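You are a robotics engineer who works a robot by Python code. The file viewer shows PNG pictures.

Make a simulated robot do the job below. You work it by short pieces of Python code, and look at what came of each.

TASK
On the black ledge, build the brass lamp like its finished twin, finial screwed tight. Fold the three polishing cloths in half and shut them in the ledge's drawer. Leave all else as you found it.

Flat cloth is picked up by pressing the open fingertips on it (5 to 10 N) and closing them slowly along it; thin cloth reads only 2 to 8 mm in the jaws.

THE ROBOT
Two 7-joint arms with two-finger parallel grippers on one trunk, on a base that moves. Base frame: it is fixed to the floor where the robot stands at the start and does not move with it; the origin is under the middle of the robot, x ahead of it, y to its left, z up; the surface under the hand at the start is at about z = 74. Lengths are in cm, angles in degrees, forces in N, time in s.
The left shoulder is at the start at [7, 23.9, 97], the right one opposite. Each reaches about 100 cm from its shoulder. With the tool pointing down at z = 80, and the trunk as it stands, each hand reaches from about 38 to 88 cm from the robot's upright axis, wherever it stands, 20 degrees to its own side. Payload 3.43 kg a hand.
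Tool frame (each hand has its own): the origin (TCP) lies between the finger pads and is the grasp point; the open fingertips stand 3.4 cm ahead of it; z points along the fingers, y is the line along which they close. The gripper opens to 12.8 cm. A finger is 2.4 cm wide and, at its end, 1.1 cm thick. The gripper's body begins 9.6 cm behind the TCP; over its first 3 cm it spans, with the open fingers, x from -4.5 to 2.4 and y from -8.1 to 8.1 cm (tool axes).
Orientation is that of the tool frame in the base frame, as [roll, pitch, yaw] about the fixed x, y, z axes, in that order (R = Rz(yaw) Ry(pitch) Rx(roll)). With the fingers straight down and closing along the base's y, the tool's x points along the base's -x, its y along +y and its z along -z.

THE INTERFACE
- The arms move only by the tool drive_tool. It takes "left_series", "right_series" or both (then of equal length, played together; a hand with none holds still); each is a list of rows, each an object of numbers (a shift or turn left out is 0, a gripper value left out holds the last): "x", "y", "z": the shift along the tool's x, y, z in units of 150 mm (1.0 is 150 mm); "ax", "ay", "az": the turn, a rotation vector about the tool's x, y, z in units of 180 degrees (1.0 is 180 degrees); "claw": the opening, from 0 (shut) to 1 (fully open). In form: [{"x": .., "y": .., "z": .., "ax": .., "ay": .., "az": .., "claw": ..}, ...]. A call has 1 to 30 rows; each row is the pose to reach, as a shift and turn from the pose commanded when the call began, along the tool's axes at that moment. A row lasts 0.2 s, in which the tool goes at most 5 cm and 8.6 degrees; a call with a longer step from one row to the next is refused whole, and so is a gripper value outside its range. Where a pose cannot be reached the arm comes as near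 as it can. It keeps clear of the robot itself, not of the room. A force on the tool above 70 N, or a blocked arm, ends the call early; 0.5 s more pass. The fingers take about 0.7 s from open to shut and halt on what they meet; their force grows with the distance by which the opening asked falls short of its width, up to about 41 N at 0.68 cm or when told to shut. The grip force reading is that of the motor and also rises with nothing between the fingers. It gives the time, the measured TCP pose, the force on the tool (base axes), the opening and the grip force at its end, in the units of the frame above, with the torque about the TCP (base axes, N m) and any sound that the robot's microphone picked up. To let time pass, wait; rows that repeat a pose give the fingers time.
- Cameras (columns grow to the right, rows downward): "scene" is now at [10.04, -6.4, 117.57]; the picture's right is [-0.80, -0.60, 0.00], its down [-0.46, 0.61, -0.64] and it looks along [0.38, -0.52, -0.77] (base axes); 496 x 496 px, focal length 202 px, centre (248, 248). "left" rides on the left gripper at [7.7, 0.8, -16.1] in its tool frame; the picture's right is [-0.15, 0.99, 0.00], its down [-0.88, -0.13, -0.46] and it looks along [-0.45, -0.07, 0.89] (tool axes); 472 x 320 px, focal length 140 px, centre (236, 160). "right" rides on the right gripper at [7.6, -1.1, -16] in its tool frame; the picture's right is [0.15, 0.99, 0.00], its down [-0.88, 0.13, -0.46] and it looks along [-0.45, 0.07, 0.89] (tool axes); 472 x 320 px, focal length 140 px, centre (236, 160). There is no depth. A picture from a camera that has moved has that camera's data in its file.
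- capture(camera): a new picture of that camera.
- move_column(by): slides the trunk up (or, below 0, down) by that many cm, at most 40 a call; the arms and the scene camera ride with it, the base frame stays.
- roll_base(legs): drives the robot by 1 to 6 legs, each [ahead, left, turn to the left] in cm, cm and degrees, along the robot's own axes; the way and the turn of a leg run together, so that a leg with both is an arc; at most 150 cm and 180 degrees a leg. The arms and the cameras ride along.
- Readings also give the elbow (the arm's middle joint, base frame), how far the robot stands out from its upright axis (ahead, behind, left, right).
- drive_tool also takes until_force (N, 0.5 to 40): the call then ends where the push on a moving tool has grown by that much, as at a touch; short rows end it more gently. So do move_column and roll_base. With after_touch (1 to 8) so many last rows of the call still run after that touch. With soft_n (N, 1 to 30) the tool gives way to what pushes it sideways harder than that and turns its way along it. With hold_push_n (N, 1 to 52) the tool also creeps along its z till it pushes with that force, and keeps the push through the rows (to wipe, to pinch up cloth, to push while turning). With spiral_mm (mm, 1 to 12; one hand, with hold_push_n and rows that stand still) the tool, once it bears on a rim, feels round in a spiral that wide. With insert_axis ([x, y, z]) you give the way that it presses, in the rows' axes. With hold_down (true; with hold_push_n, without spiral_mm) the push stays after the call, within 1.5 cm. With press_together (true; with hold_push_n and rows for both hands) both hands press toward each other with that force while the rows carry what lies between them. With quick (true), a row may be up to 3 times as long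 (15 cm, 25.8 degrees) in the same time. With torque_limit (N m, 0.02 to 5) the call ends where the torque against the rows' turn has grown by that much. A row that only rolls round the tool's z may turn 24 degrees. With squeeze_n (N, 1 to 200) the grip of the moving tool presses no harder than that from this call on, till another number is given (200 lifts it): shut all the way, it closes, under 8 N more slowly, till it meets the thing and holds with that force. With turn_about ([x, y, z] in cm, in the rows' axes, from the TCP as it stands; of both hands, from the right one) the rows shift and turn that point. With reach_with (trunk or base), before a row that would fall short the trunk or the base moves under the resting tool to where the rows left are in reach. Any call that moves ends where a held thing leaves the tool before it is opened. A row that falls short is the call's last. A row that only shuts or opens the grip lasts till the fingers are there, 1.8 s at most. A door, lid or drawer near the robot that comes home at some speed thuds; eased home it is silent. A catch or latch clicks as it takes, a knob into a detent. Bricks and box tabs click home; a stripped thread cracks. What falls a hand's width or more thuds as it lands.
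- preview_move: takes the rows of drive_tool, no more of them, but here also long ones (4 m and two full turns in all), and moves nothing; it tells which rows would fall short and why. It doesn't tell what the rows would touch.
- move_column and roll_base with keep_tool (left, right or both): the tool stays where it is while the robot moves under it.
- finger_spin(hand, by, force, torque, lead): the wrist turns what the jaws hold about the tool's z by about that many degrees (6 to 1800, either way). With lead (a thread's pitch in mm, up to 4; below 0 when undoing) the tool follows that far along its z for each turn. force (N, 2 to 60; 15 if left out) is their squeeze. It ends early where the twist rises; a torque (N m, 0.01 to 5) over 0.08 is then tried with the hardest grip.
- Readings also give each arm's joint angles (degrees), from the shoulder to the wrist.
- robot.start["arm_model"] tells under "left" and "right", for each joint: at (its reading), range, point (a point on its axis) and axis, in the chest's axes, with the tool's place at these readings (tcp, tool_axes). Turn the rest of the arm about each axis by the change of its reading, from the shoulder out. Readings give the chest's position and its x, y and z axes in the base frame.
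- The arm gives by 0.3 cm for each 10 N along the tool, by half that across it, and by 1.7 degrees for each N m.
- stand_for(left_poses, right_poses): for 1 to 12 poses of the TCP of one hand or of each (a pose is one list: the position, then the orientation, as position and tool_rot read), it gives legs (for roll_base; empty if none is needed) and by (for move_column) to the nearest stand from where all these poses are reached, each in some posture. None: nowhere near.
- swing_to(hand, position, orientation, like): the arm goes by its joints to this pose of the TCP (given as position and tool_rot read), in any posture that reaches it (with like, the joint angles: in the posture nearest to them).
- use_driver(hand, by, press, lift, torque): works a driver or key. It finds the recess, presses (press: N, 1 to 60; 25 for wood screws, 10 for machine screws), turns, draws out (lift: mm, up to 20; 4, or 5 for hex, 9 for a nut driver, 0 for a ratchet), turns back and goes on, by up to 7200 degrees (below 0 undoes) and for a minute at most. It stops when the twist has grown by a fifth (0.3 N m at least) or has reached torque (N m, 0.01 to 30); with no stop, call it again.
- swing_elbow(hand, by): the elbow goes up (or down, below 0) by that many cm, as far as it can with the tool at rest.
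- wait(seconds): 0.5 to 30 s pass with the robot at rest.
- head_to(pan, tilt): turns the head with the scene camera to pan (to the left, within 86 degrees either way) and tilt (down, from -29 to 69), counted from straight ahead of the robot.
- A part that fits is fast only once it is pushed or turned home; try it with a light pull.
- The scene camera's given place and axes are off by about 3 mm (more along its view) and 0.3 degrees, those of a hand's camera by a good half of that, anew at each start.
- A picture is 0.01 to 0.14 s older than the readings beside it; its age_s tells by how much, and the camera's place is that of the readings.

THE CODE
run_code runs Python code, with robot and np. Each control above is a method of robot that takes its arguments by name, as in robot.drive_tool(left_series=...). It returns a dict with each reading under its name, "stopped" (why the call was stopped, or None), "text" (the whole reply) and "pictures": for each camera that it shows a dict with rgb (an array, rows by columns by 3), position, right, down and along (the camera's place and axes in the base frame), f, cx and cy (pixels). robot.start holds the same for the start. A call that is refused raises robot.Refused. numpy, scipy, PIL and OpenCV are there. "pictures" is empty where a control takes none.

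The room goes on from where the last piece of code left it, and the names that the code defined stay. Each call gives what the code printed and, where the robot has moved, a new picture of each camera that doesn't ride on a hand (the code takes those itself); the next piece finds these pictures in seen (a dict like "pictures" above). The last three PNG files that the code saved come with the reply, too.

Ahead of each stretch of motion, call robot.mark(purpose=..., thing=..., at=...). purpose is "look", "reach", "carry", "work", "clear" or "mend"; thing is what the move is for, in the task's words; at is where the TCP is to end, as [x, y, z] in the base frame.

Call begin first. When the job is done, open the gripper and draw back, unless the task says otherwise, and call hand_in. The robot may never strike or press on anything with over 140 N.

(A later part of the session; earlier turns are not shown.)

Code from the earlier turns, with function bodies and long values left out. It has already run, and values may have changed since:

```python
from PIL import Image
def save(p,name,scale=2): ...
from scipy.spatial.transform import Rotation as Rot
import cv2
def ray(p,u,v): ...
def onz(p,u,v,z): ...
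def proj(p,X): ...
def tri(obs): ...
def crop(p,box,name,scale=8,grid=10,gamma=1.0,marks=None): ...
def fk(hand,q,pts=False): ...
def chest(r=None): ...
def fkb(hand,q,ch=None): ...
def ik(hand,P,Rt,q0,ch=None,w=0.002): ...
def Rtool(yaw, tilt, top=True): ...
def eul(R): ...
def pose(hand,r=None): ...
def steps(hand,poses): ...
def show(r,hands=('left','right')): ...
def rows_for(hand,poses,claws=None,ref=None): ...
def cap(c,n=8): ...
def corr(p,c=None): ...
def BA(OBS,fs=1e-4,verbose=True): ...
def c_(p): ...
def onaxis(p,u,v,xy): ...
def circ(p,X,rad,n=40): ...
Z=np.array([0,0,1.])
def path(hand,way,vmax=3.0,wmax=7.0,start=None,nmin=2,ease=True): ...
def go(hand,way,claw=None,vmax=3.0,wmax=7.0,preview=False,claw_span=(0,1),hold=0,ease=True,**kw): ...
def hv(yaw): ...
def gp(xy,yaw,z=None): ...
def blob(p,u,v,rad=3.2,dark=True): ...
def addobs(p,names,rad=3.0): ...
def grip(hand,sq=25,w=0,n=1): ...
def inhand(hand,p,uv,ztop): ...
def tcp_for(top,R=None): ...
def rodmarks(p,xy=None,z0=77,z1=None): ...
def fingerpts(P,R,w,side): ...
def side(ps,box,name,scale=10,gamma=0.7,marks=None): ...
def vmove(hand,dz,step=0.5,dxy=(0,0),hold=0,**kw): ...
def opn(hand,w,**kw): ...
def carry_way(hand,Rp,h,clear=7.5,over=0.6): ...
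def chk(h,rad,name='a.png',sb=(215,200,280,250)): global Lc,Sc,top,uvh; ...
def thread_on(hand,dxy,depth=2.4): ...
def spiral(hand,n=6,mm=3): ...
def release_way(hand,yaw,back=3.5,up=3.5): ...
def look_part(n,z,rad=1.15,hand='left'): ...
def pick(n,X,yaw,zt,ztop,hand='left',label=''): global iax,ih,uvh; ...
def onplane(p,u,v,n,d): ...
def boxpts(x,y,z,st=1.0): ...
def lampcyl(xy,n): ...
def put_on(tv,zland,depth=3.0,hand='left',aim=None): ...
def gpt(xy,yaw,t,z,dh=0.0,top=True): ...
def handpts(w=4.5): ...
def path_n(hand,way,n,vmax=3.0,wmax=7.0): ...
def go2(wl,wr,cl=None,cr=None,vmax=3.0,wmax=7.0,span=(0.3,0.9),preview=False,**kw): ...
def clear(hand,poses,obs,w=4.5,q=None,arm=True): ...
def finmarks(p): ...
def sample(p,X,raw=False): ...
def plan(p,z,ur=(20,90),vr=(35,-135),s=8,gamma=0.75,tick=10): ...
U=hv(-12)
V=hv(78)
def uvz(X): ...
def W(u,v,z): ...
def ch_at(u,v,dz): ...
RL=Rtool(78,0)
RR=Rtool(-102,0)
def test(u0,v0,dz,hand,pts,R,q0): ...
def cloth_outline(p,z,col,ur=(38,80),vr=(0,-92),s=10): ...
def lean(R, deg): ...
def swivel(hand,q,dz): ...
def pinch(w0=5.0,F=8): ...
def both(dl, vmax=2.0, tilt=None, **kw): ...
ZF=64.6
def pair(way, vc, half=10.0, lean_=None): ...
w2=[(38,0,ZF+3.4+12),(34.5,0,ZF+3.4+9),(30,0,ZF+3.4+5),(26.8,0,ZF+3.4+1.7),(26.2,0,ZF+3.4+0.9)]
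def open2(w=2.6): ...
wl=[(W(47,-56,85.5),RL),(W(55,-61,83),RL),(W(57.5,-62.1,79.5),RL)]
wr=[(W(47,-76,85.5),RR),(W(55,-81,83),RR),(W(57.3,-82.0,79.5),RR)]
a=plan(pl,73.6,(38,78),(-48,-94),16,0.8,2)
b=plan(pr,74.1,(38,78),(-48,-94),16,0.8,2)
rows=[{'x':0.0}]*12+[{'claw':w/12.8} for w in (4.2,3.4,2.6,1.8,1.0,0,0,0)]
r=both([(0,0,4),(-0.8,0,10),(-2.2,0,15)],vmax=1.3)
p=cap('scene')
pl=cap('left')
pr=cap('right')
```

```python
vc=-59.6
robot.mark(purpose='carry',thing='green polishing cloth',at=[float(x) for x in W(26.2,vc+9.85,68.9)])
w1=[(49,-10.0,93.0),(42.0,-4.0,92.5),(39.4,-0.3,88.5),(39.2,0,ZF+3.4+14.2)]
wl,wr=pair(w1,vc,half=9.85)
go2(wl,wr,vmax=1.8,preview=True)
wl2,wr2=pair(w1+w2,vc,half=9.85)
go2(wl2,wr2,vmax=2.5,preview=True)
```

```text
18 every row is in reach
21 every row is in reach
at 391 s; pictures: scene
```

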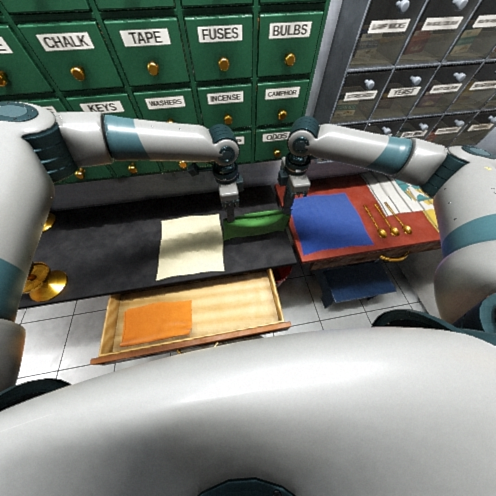

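```python
r=go2(wl,wr,vmax=1.8)
print([uvz(pose(h)[0]) for h in ('left','right')])
p=cap('scene');crop(p,(150,200,330,380),'s.png',5)
pl=cap('left');pr=cap('right')
side([pl,pr],(0,0,472,320),'a.png',2)
```

```text
t 395.0 stopped: None
left pos [27.9, -56.63, 82.35] rot [179.9, 0.3, 78.0] F [-1.3, -4.4, -1.2] T [-0.1, -0.05, -0.03] w 0.23 g 25.6 q [82.7, 26.1, -115.5, 125.1, 66.7, -70.8, 14.6] elb [38.8, -26.9, 118.3]
right pos [23.9, -76.06, 82.23] rot [179.9, 0.0, -101.8] F [1.4, 3.0, 1.4] T [0.29, 0.09, 0.02] w 0.23 g 27.9 q [60.7, 33.4, -88.9, 126.0, 61.2, -92.0, 1.6] elb [14.7, -108.6, 106.4]
  > left joints allow a turn about the tool's z of: [200.0, -180.0]
  > right joints allow a turn about the tool's z of: [180.0, -200.0]
base [-15.0, -56.49, -11.9] chest [-14.35, -56.6, 124.69]
[array([ 39.06, -49.59,  82.35]), array([ 39.19, -69.43,  82.23])]
at 395 s; pictures: scene, s.png, a.png
```

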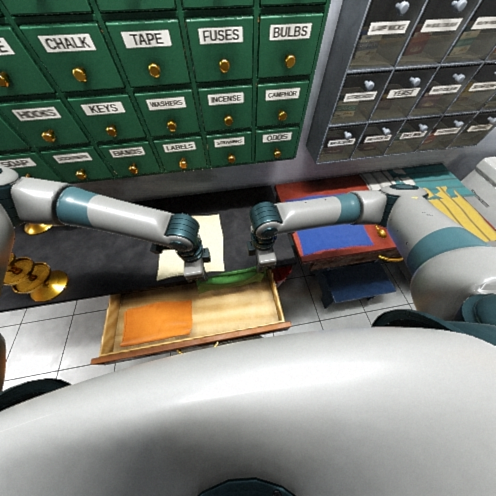

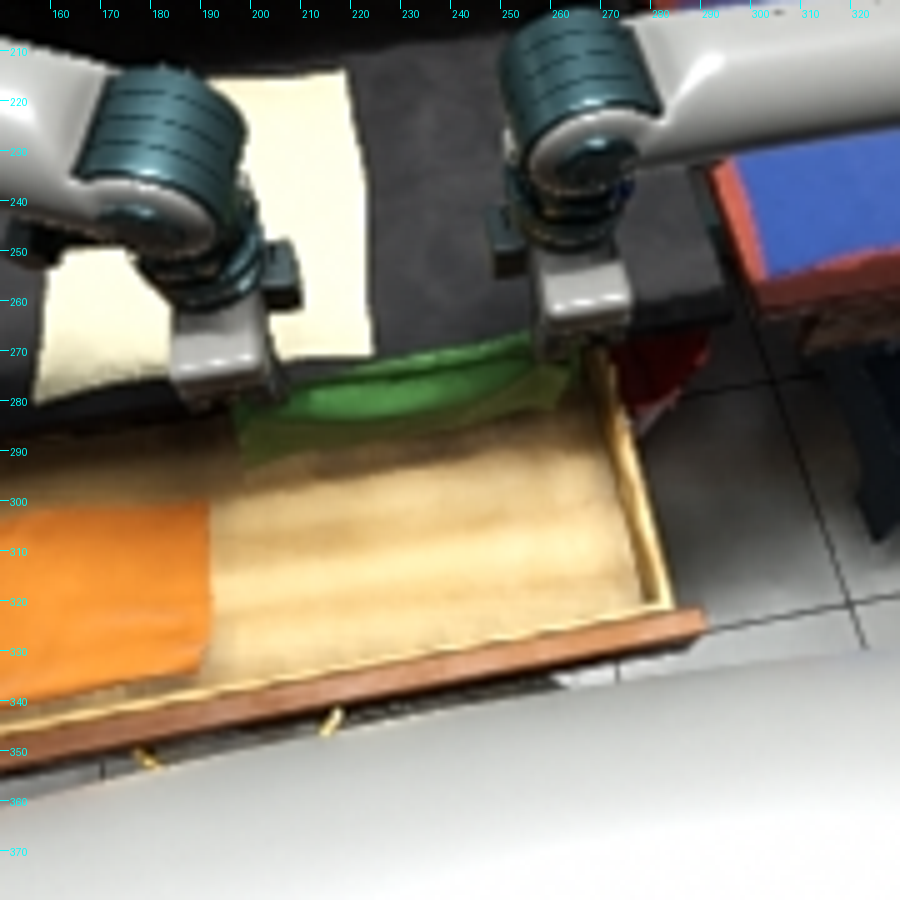

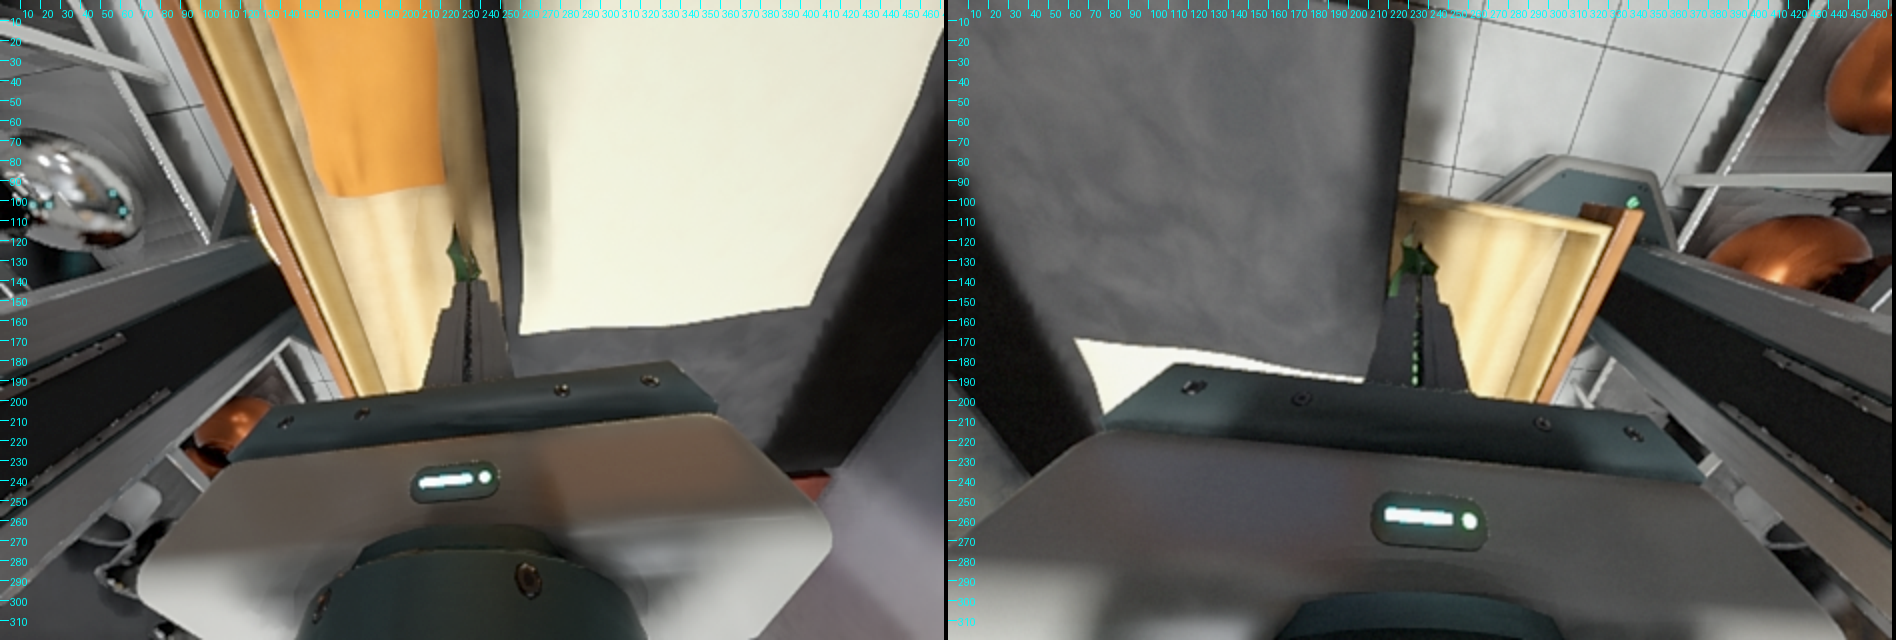

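```python
r=go2(*pair(w2,vc,half=9.83),vmax=1.2)
print([uvz(pose(h)[0]) for h in ('left','right')])
p=cap('scene');crop(p,(150,220,330,400),'s.png',5)
pl=cap('left');pr=cap('right')
side([pl,pr],(0,0,472,320),'a.png',2)
```

```text
t 399.4 stopped: None
left pos [15.27, -54.04, 68.95] rot [-179.7, 0.0, 78.0] F [-1.1, -3.7, -0.8] T [-0.12, -0.05, -0.02] w 0.23 g 25.6 q [63.1, 21.5, -125.2, 125.5, 41.4, -73.3, 29.8] elb [34.6, -29.0, 104.6]
right pos [11.21, -73.42, 68.91] rot [180.0, 0.0, -101.8] F [1.3, 2.8, 1.7] T [0.19, 0.09, 0.02] w 0.23 g 28.4 q [42.9, 32.8, -100.7, 126.9, 36.5, -87.5, 9.1] elb [7.4, -106.7, 96.7]
  > left joints allow a turn about the tool's z of: [220.0, -240.0]
  > right joints allow a turn about the tool's z of: [250.0, -220.0]
base [-15.0, -56.49, -11.9] chest [-14.46, -56.59, 124.73]
[array([ 26.17, -49.68,  68.95]), array([ 26.23, -69.48,  68.91])]
at 399 s; pictures: scene, s.png, a.png
```

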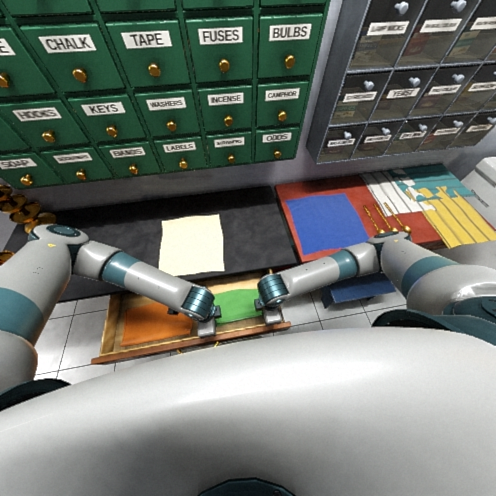

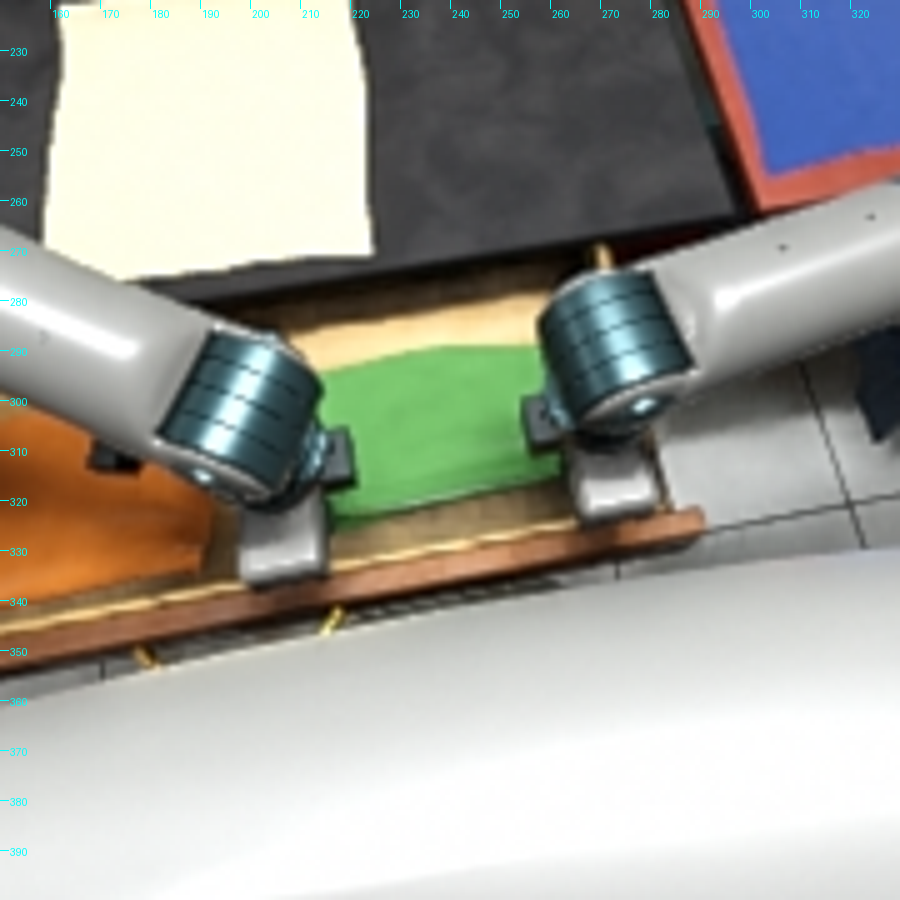

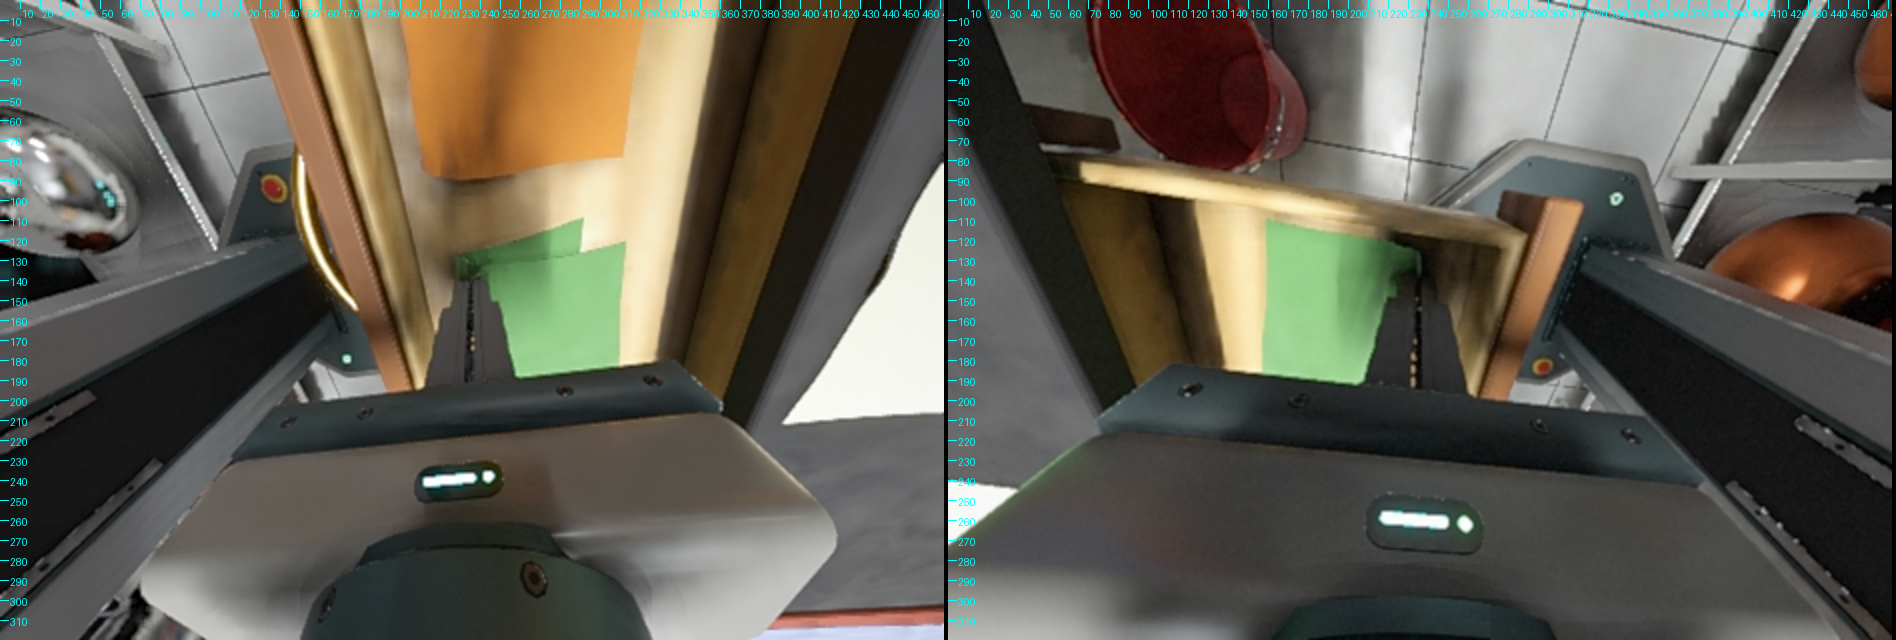

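```python
a=plan(pl,ZF-0.2,(20,46),(-34,-60),30,0.8,2);b=plan(pr,ZF+0.2,(20,46),(-58,-84),30,0.8,2)
Image.fromarray(np.hstack([a,b])).save('a.png')
crop(pl,(200,80,330,190),'b.png',8)
crop(pr,(140,90,270,200),'c.png',8)
```

```text
at 399 s; pictures: a.png, b.png, c.png
```

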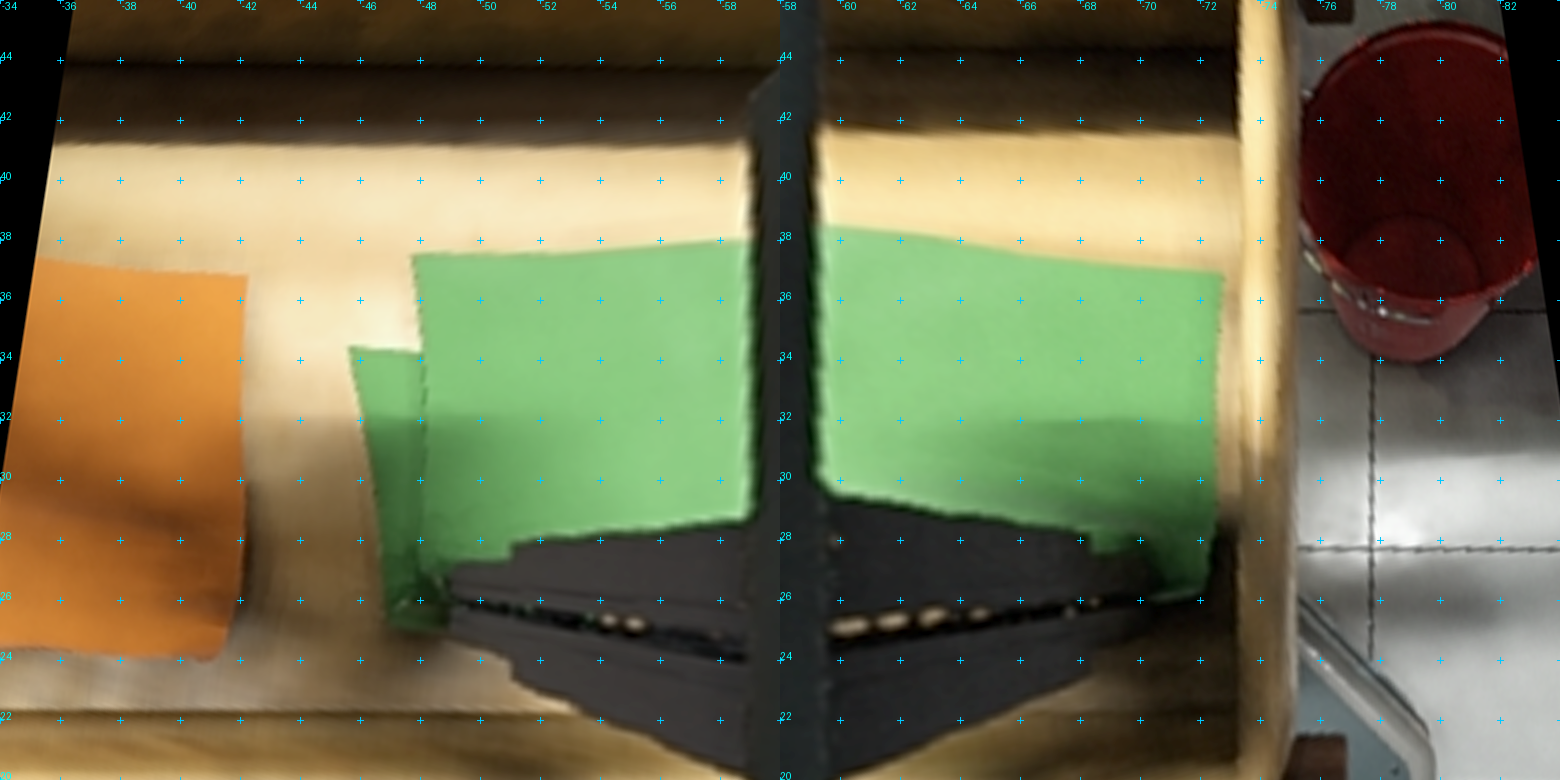

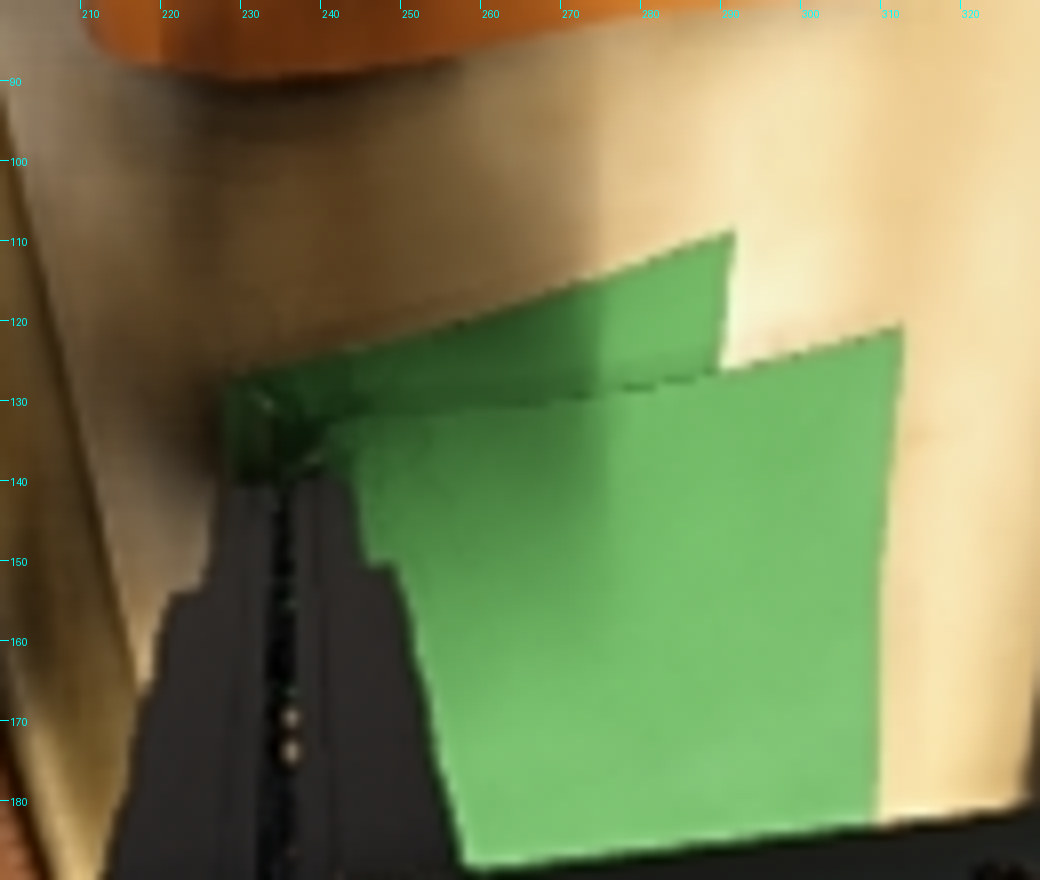

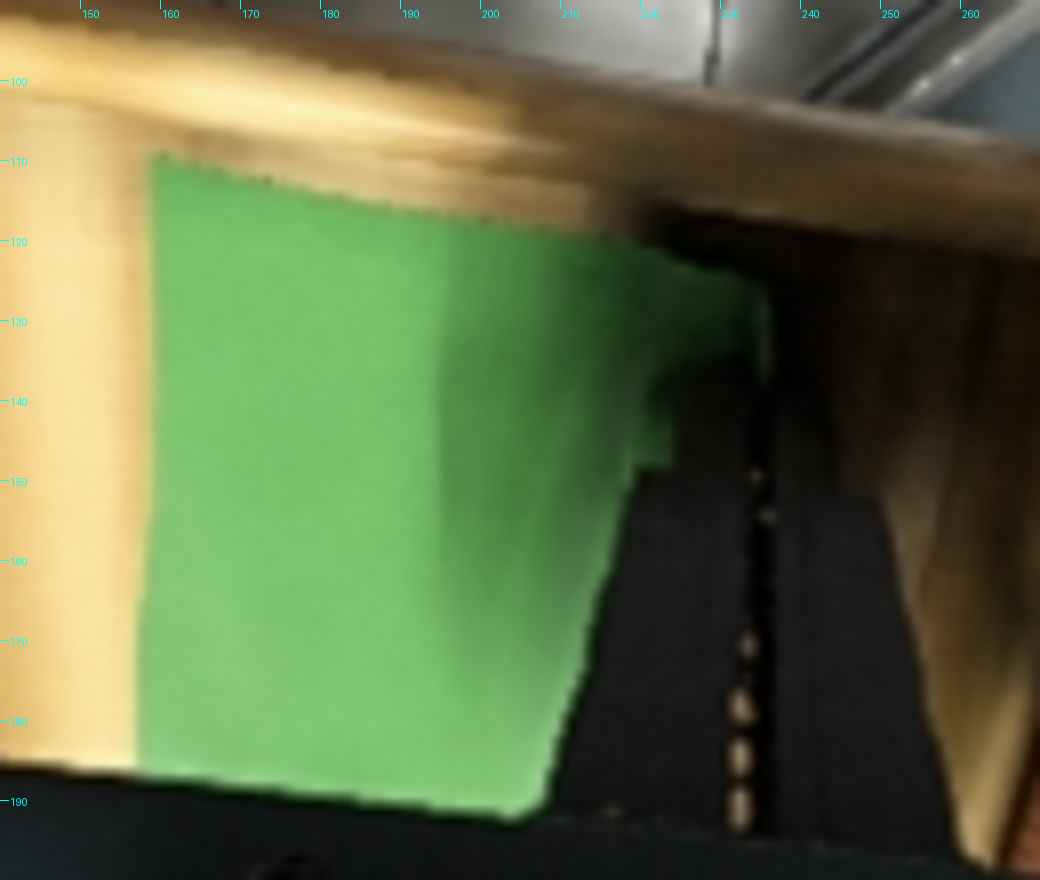

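```python
crop(pl,(195,30,335,130),'b.png',8,gamma=0.6)
print(uvz(pl['position']),uvz(pr['position']))
a=plan(pl,ZF-0.2,(20,46),(-20,-56),30,0.6,2);Image.fromarray(a).save('a.png')
```

```text
[ 27.14 -41.93  84.97] [ 27.   -76.85  84.72]
at 399 s; pictures: b.png, a.png
```

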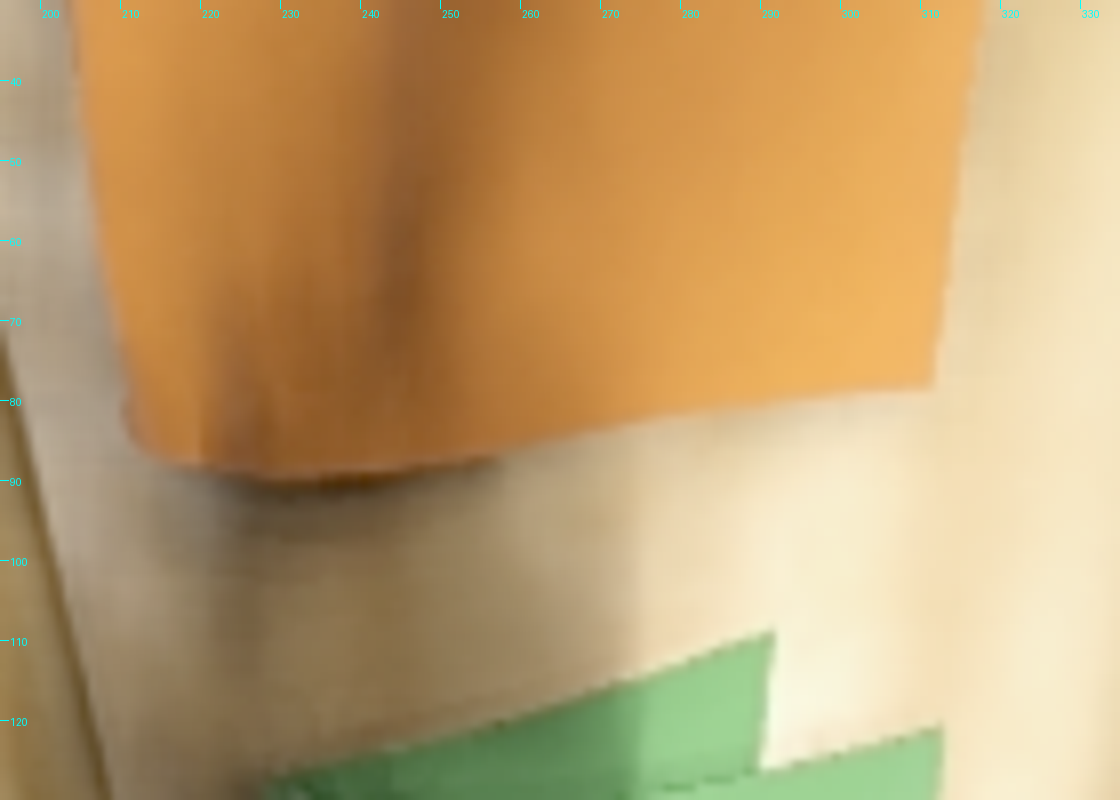

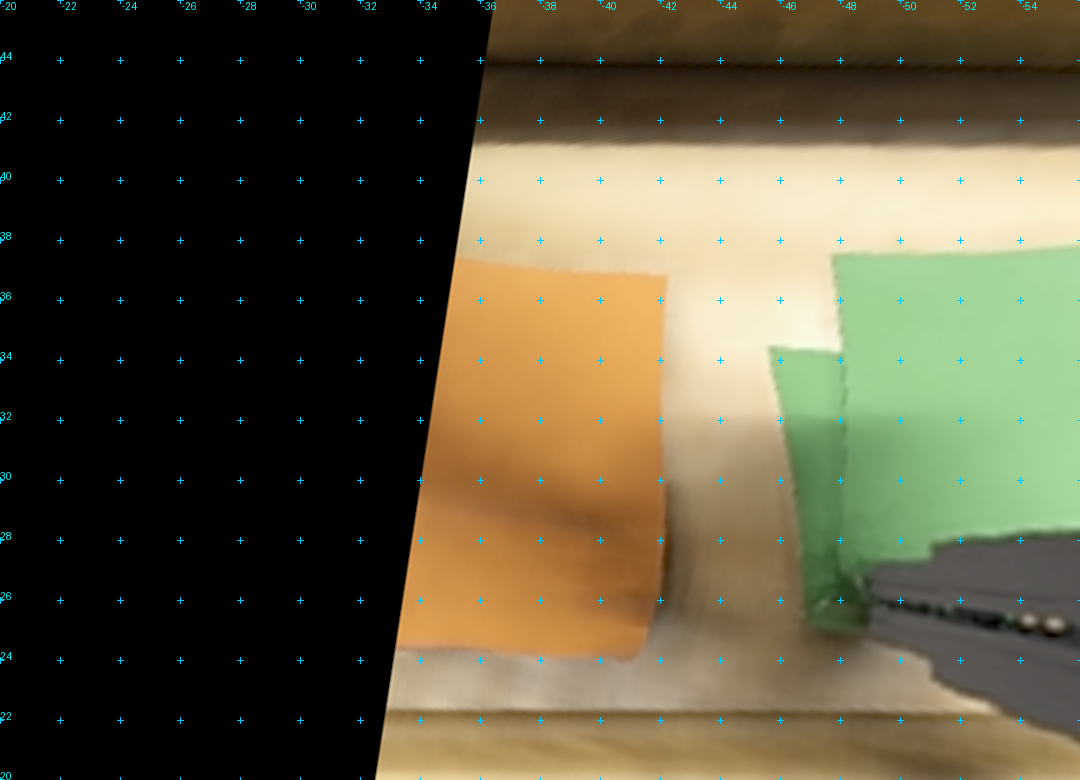

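```python
def moved(p,hand,pos,rot):
    P,R=pose(hand);R2=Rot.from_euler('xyz',rot,degrees=True).as_matrix();M=R2@R.T
    q=dict(p);q['position']=np.array(pos)+M@(np.array(p['position'])-P)
    for k in ('right','down','along'): q[k]=M@np.array(p[k])
    return q
ql=moved(pl,'left',[43.34,-72.7,77.5],[179.9,-0.2,78.1]);qr=moved(pr,'right',[39.07,-91.94,77.58],[-179.9,0.1,-101.8])
for q,px,z in ((ql,(164.5,128.5),73.8),(ql,(320.5,121.5),73.8),(qr,(157,109.5),74.1),(qr,(321.5,151),74.1)):
    try: print(uvz(onz(q,px,z)))
    except TypeError: print(uvz(onz(q,*px,z)))
```

```text
[ 47.55 -57.82  73.8 ]
[ 69.4  -60.05  73.8 ]
[ 67.94 -85.17  74.1 ]
[ 44.1  -82.77  74.1 ]
at 399 s; pictures: none, as the robot has not moved
```

```python
robot.mark(purpose='clear',thing='green polishing cloth',at=[float(x) for x in W(27,vc+9.85,74.5)])
r=open2()
r=go2(*pair([(26.0,0,72),(27,0,74.5)],vc,half=9.85),vmax=1.6)
print([uvz(pose(h)[0]) for h in ('left','right')])
pl=cap('left');pr=cap('right');PG1=(pl,pr)
a=plan(pl,ZF-0.2,(20,46),(-30,-60),26,0.8,2);b=plan(pr,ZF+0.2,(20,46),(-56,-80),26,0.8,2)
Image.fromarray(np.hstack([a,b])).save('a.png')
side([pl,pr],(120,30,360,220),'b.png',4)
p=cap('scene');crop(p,(100,250,300,380),'s.png',6)
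```

```text
t 400.7 stopped: None
left pos [15.31, -54.08, 68.81] rot [-179.7, -0.5, 78.0] F [-0.6, -1.1, -1.1] T [0.12, -0.06, -0.04] w 2.64 g 0.0 q [63.1, 21.1, -125.2, 125.1, 41.8, -73.7, 29.8] elb [34.6, -29.3, 104.5]
right pos [11.22, -73.62, 68.78] rot [179.8, -0.4, -102.3] F [0.7, -0.5, 0.6] T [0.1, 0.15, -0.01] w 2.64 g 0.1 q [43.4, 32.8, -101.2, 126.7, 36.8, -87.4, 9.8] elb [7.6, -106.7, 96.9]
  > left joints allow a turn about the tool's z of: [220.0, -240.0]
  > right joints allow a turn about the tool's z of: [250.0, -220.0]
base [-15.0, -56.49, -11.9] chest [-14.45, -56.6, 124.71]
t 402.5 stopped: None
left pos [16.04, -54.27, 74.5] rot [180.0, 0.1, 78.0] F [-0.8, -0.4, -1.7] T [0.02, -0.11, -0.06] w 2.64 g 0.0 q [67.8, 22.3, -122.0, 132.2, 46.4, -77.4, 31.1] elb [36.1, -28.9, 107.8]
right pos [11.85, -73.55, 74.46] rot [-179.7, 0.0, -101.8] F [-0.4, -0.9, -0.3] T [0.15, -0.07, -0.03] w 2.64 g 0.1 q [47.0, 32.9, -98.2, 133.9, 41.7, -93.4, 12.0] elb [9.4, -107.2, 98.7]
  > left joints allow a turn about the tool's z of: [220.0, -180.0]
  > right joints allow a turn about the tool's z of: [190.0, -220.0]
base [-15.0, -56.49, -11.9] chest [-14.44, -56.6, 124.71]
[array([ 26.97, -49.75,  74.5 ]), array([ 26.88, -69.48,  74.46])]
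at 402 s; pictures: scene, a.png, b.png, s.png
```

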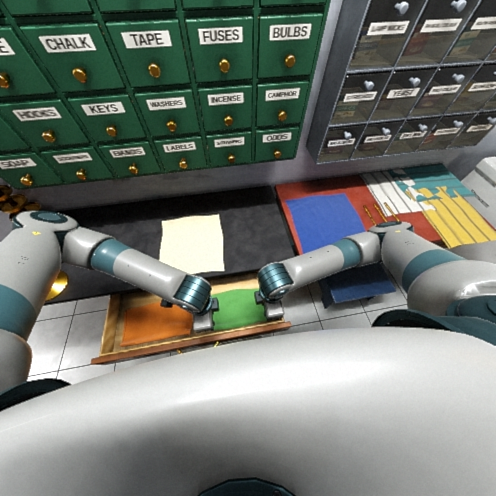

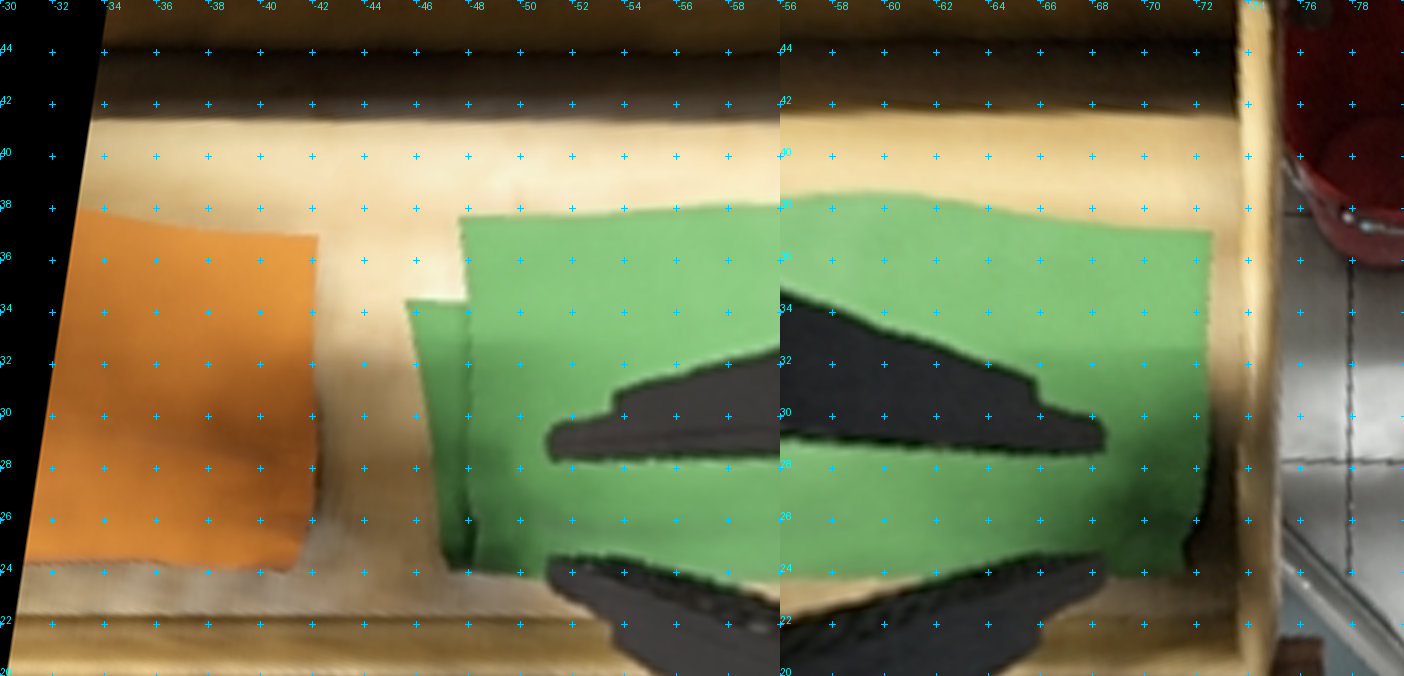

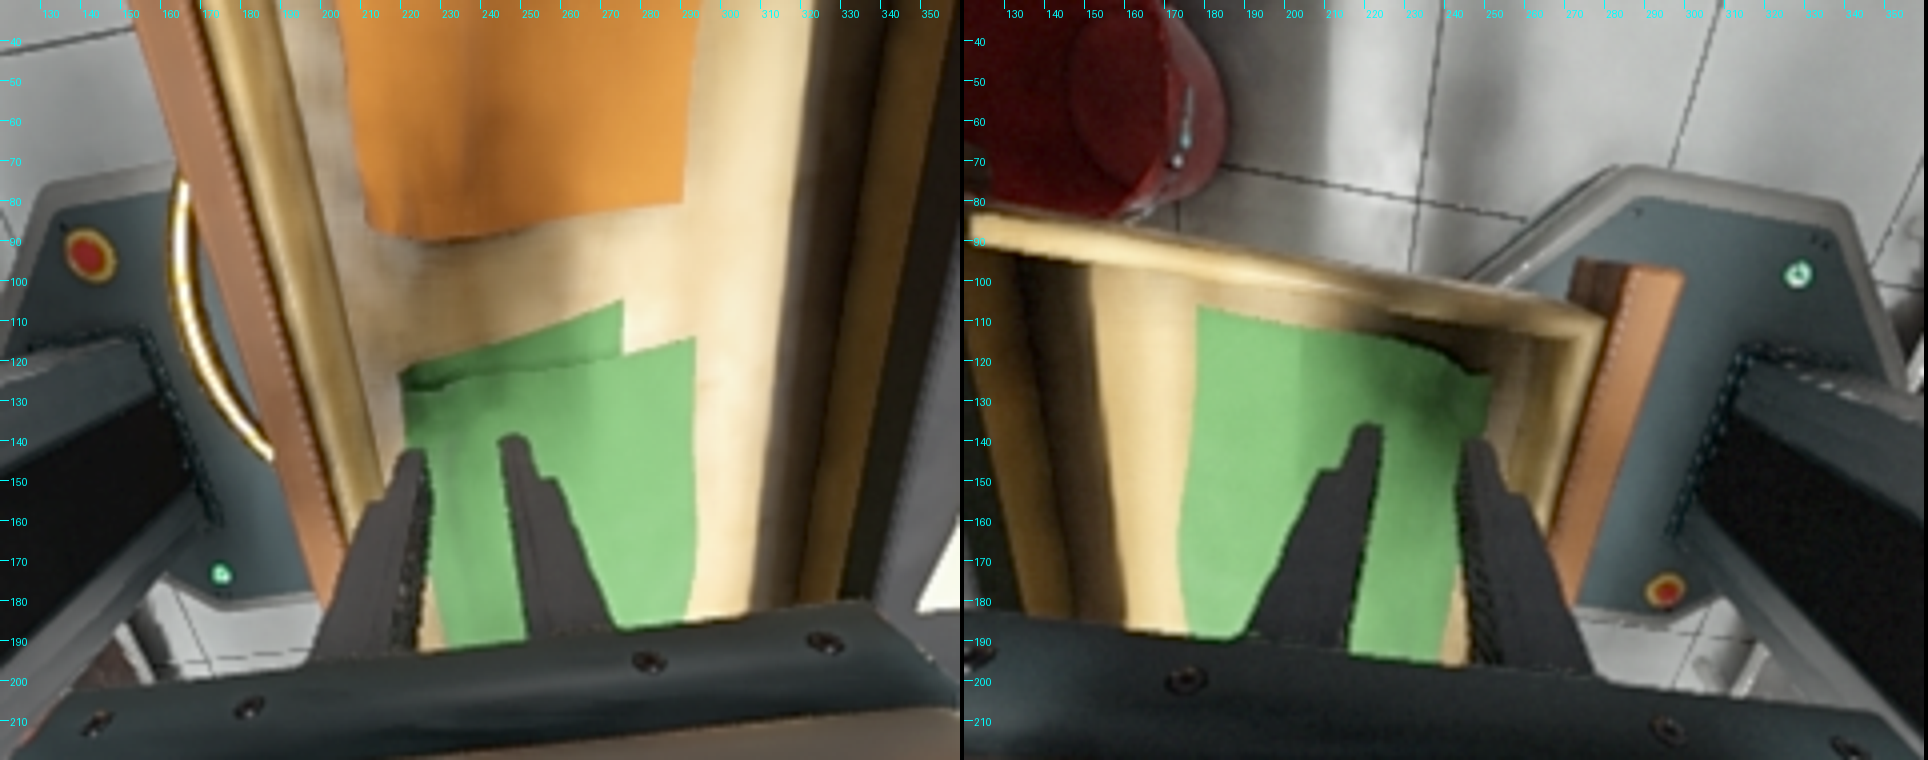

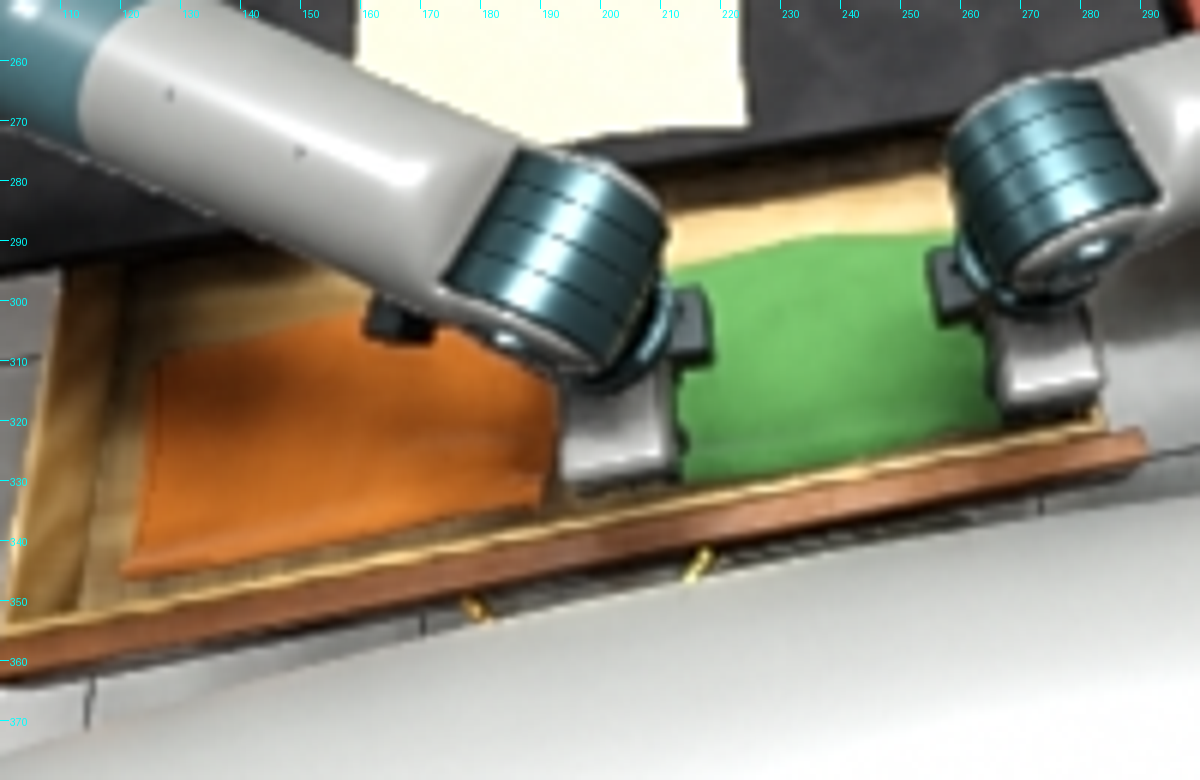

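```python
def avg(cam,n=8):
    ps=[cap(cam) for _ in range(n)];q=dict(ps[0]);q['rgb']=np.mean([x['rgb'].astype(float) for x in ps],0);return q
al=avg('left');ar=avg('right');asn=avg('scene')
def planf(p,z,ur,vr,s):
    vv,uu=np.meshgrid(np.arange(vr[0],vr[1],-1/s)-.5/s,np.arange(ur[1],ur[0],-1/s)-.5/s)
    X=uu[...,None]*U+vv[...,None]*V+z*Z-np.array(p['position'])
    d=X@np.array(p['along']);x=p['cx']+p['f']*(X@np.array(p['right']))/d-0.5;y=p['cy']+p['f']*(X@np.array(p['down']))/d-0.5
    return cv2.remap(p['rgb'].astype(np.float32),x.astype(np.float32),y.astype(np.float32),cv2.INTER_CUBIC)
def enh(a,s,sig=2.0,k=14):
    g=a[...,1];m=((a[...,1]>1.1*a[...,0])&(a[...,1]>60)).astype(np.float32);m=cv2.erode(m,np.ones((9,9)))
    b=cv2.GaussianBlur(g*m,(0,0),sig*s)/np.maximum(cv2.GaussianBlur(m,(0,0),sig*s),1e-3)
    return np.clip(128+k*(cv2.GaussianBlur(g,(0,0),0.12*s)-b),0,255).astype(np.uint8)
rows_=[enh(planf(p_,z,(22,40),(-44,-75),26),26) for p_,z in ((al,ZF),(ar,ZF+.4),(asn,ZF))]
Image.fromarray(np.vstack(rows_)).save('a.png')
```

```text
at 402 s; pictures: a.png
```

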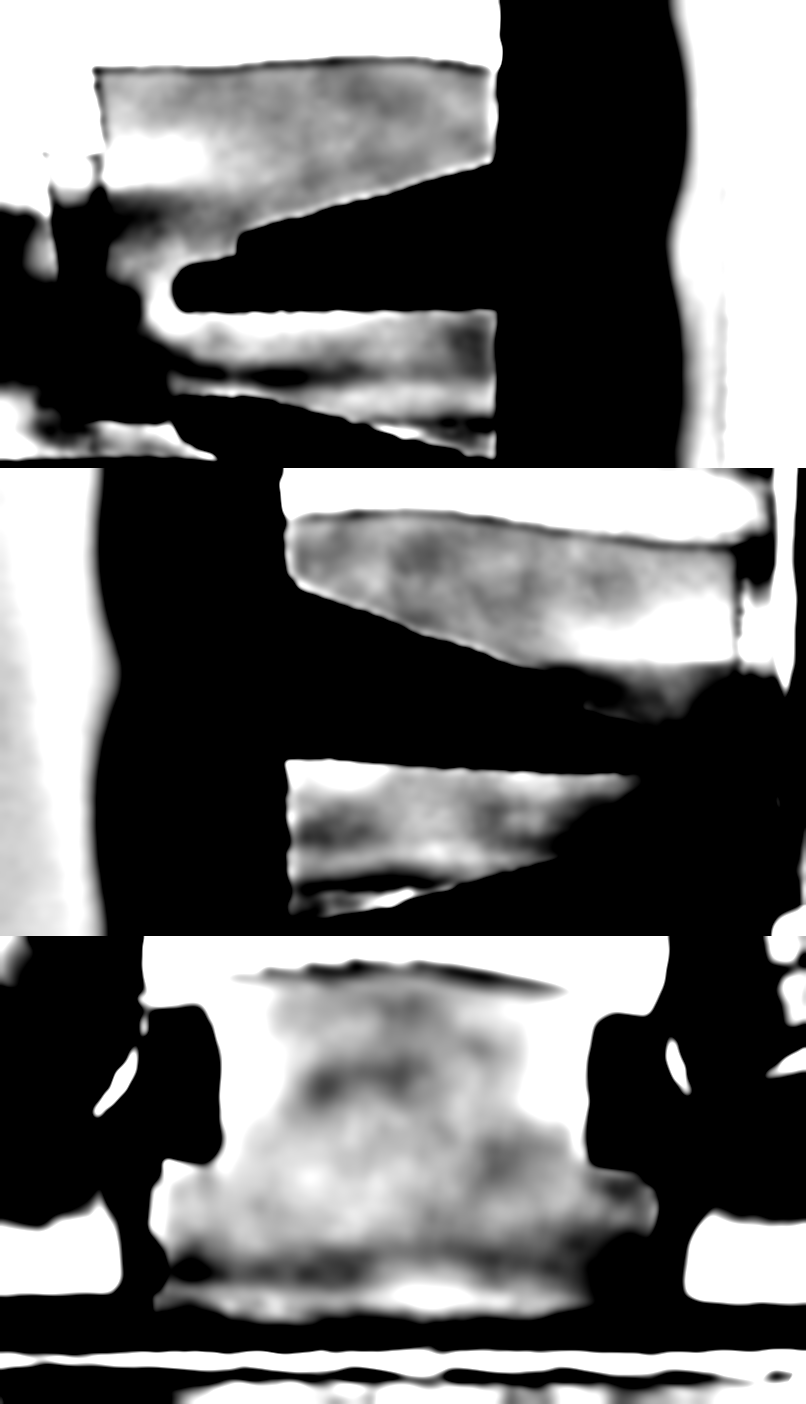

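```python
robot.mark(purpose='mend',thing='line up the green cloth\'s corners',at=[float(x) for x in W(37.3,-49.3,68.1)])
wl=[(W(33,-49.5,73.3),RL),(W(36.8,-49.3,70.8),RL),(W(37.3,-49.3,69.0),RL)]
wr=[(W(29,-69.5,78.5),RR),(W(33,-69.5,82),RR),(W(37,-69.5,84),RR)]
go2(wl,wr,cl=0,cr=5,vmax=2,span=(0.1,0.8),preview=True)
r=go2(wl,wr,cl=0,cr=5,vmax=2,span=(0.1,0.8))
print([uvz(pose(h)[0]) for h in ('left','right')])
pl=cap('left');pr=cap('right')
a=plan(pl,ZF-0.2,(20,46),(-30,-60),26,0.8,2);b=plan(pr,ZF+0.2,(20,46),(-56,-80),26,0.8,2)
Image.fromarray(np.hstack([a,b])).save('a.png')
side([pl,pr],(120,30,360,220),'b.png',4)
```

```text
10 every row is in reach
t 405.2 stopped: None
left pos [26.23, -55.95, 69.02] rot [179.9, 0.1, 77.9] F [-0.4, 0.0, -1.4] T [-0.07, -0.04, -0.06] w 0.0 g 32.0 q [69.5, 23.5, -121.5, 113.6, 53.1, -64.6, 14.2] elb [36.5, -28.1, 109.0]
right pos [21.76, -75.65, 83.99] rot [179.9, 0.3, -101.8] F [-0.8, -0.8, -0.3] T [0.13, -0.13, -0.03] w 5.02 g 0.0 q [60.7, 33.6, -87.9, 130.7, 62.0, -94.6, 5.1] elb [14.6, -108.8, 106.5]
  > left joints allow a turn about the tool's z of: [200.0, -240.0]
  > right joints allow a turn about the tool's z of: [180.0, -200.0]
base [-15.0, -56.49, -11.9] chest [-14.37, -56.59, 124.69]
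[array([ 37.29, -49.27,  69.02]), array([ 37.01, -69.47,  83.99])]
at 405 s; pictures: scene, a.png, b.png
```

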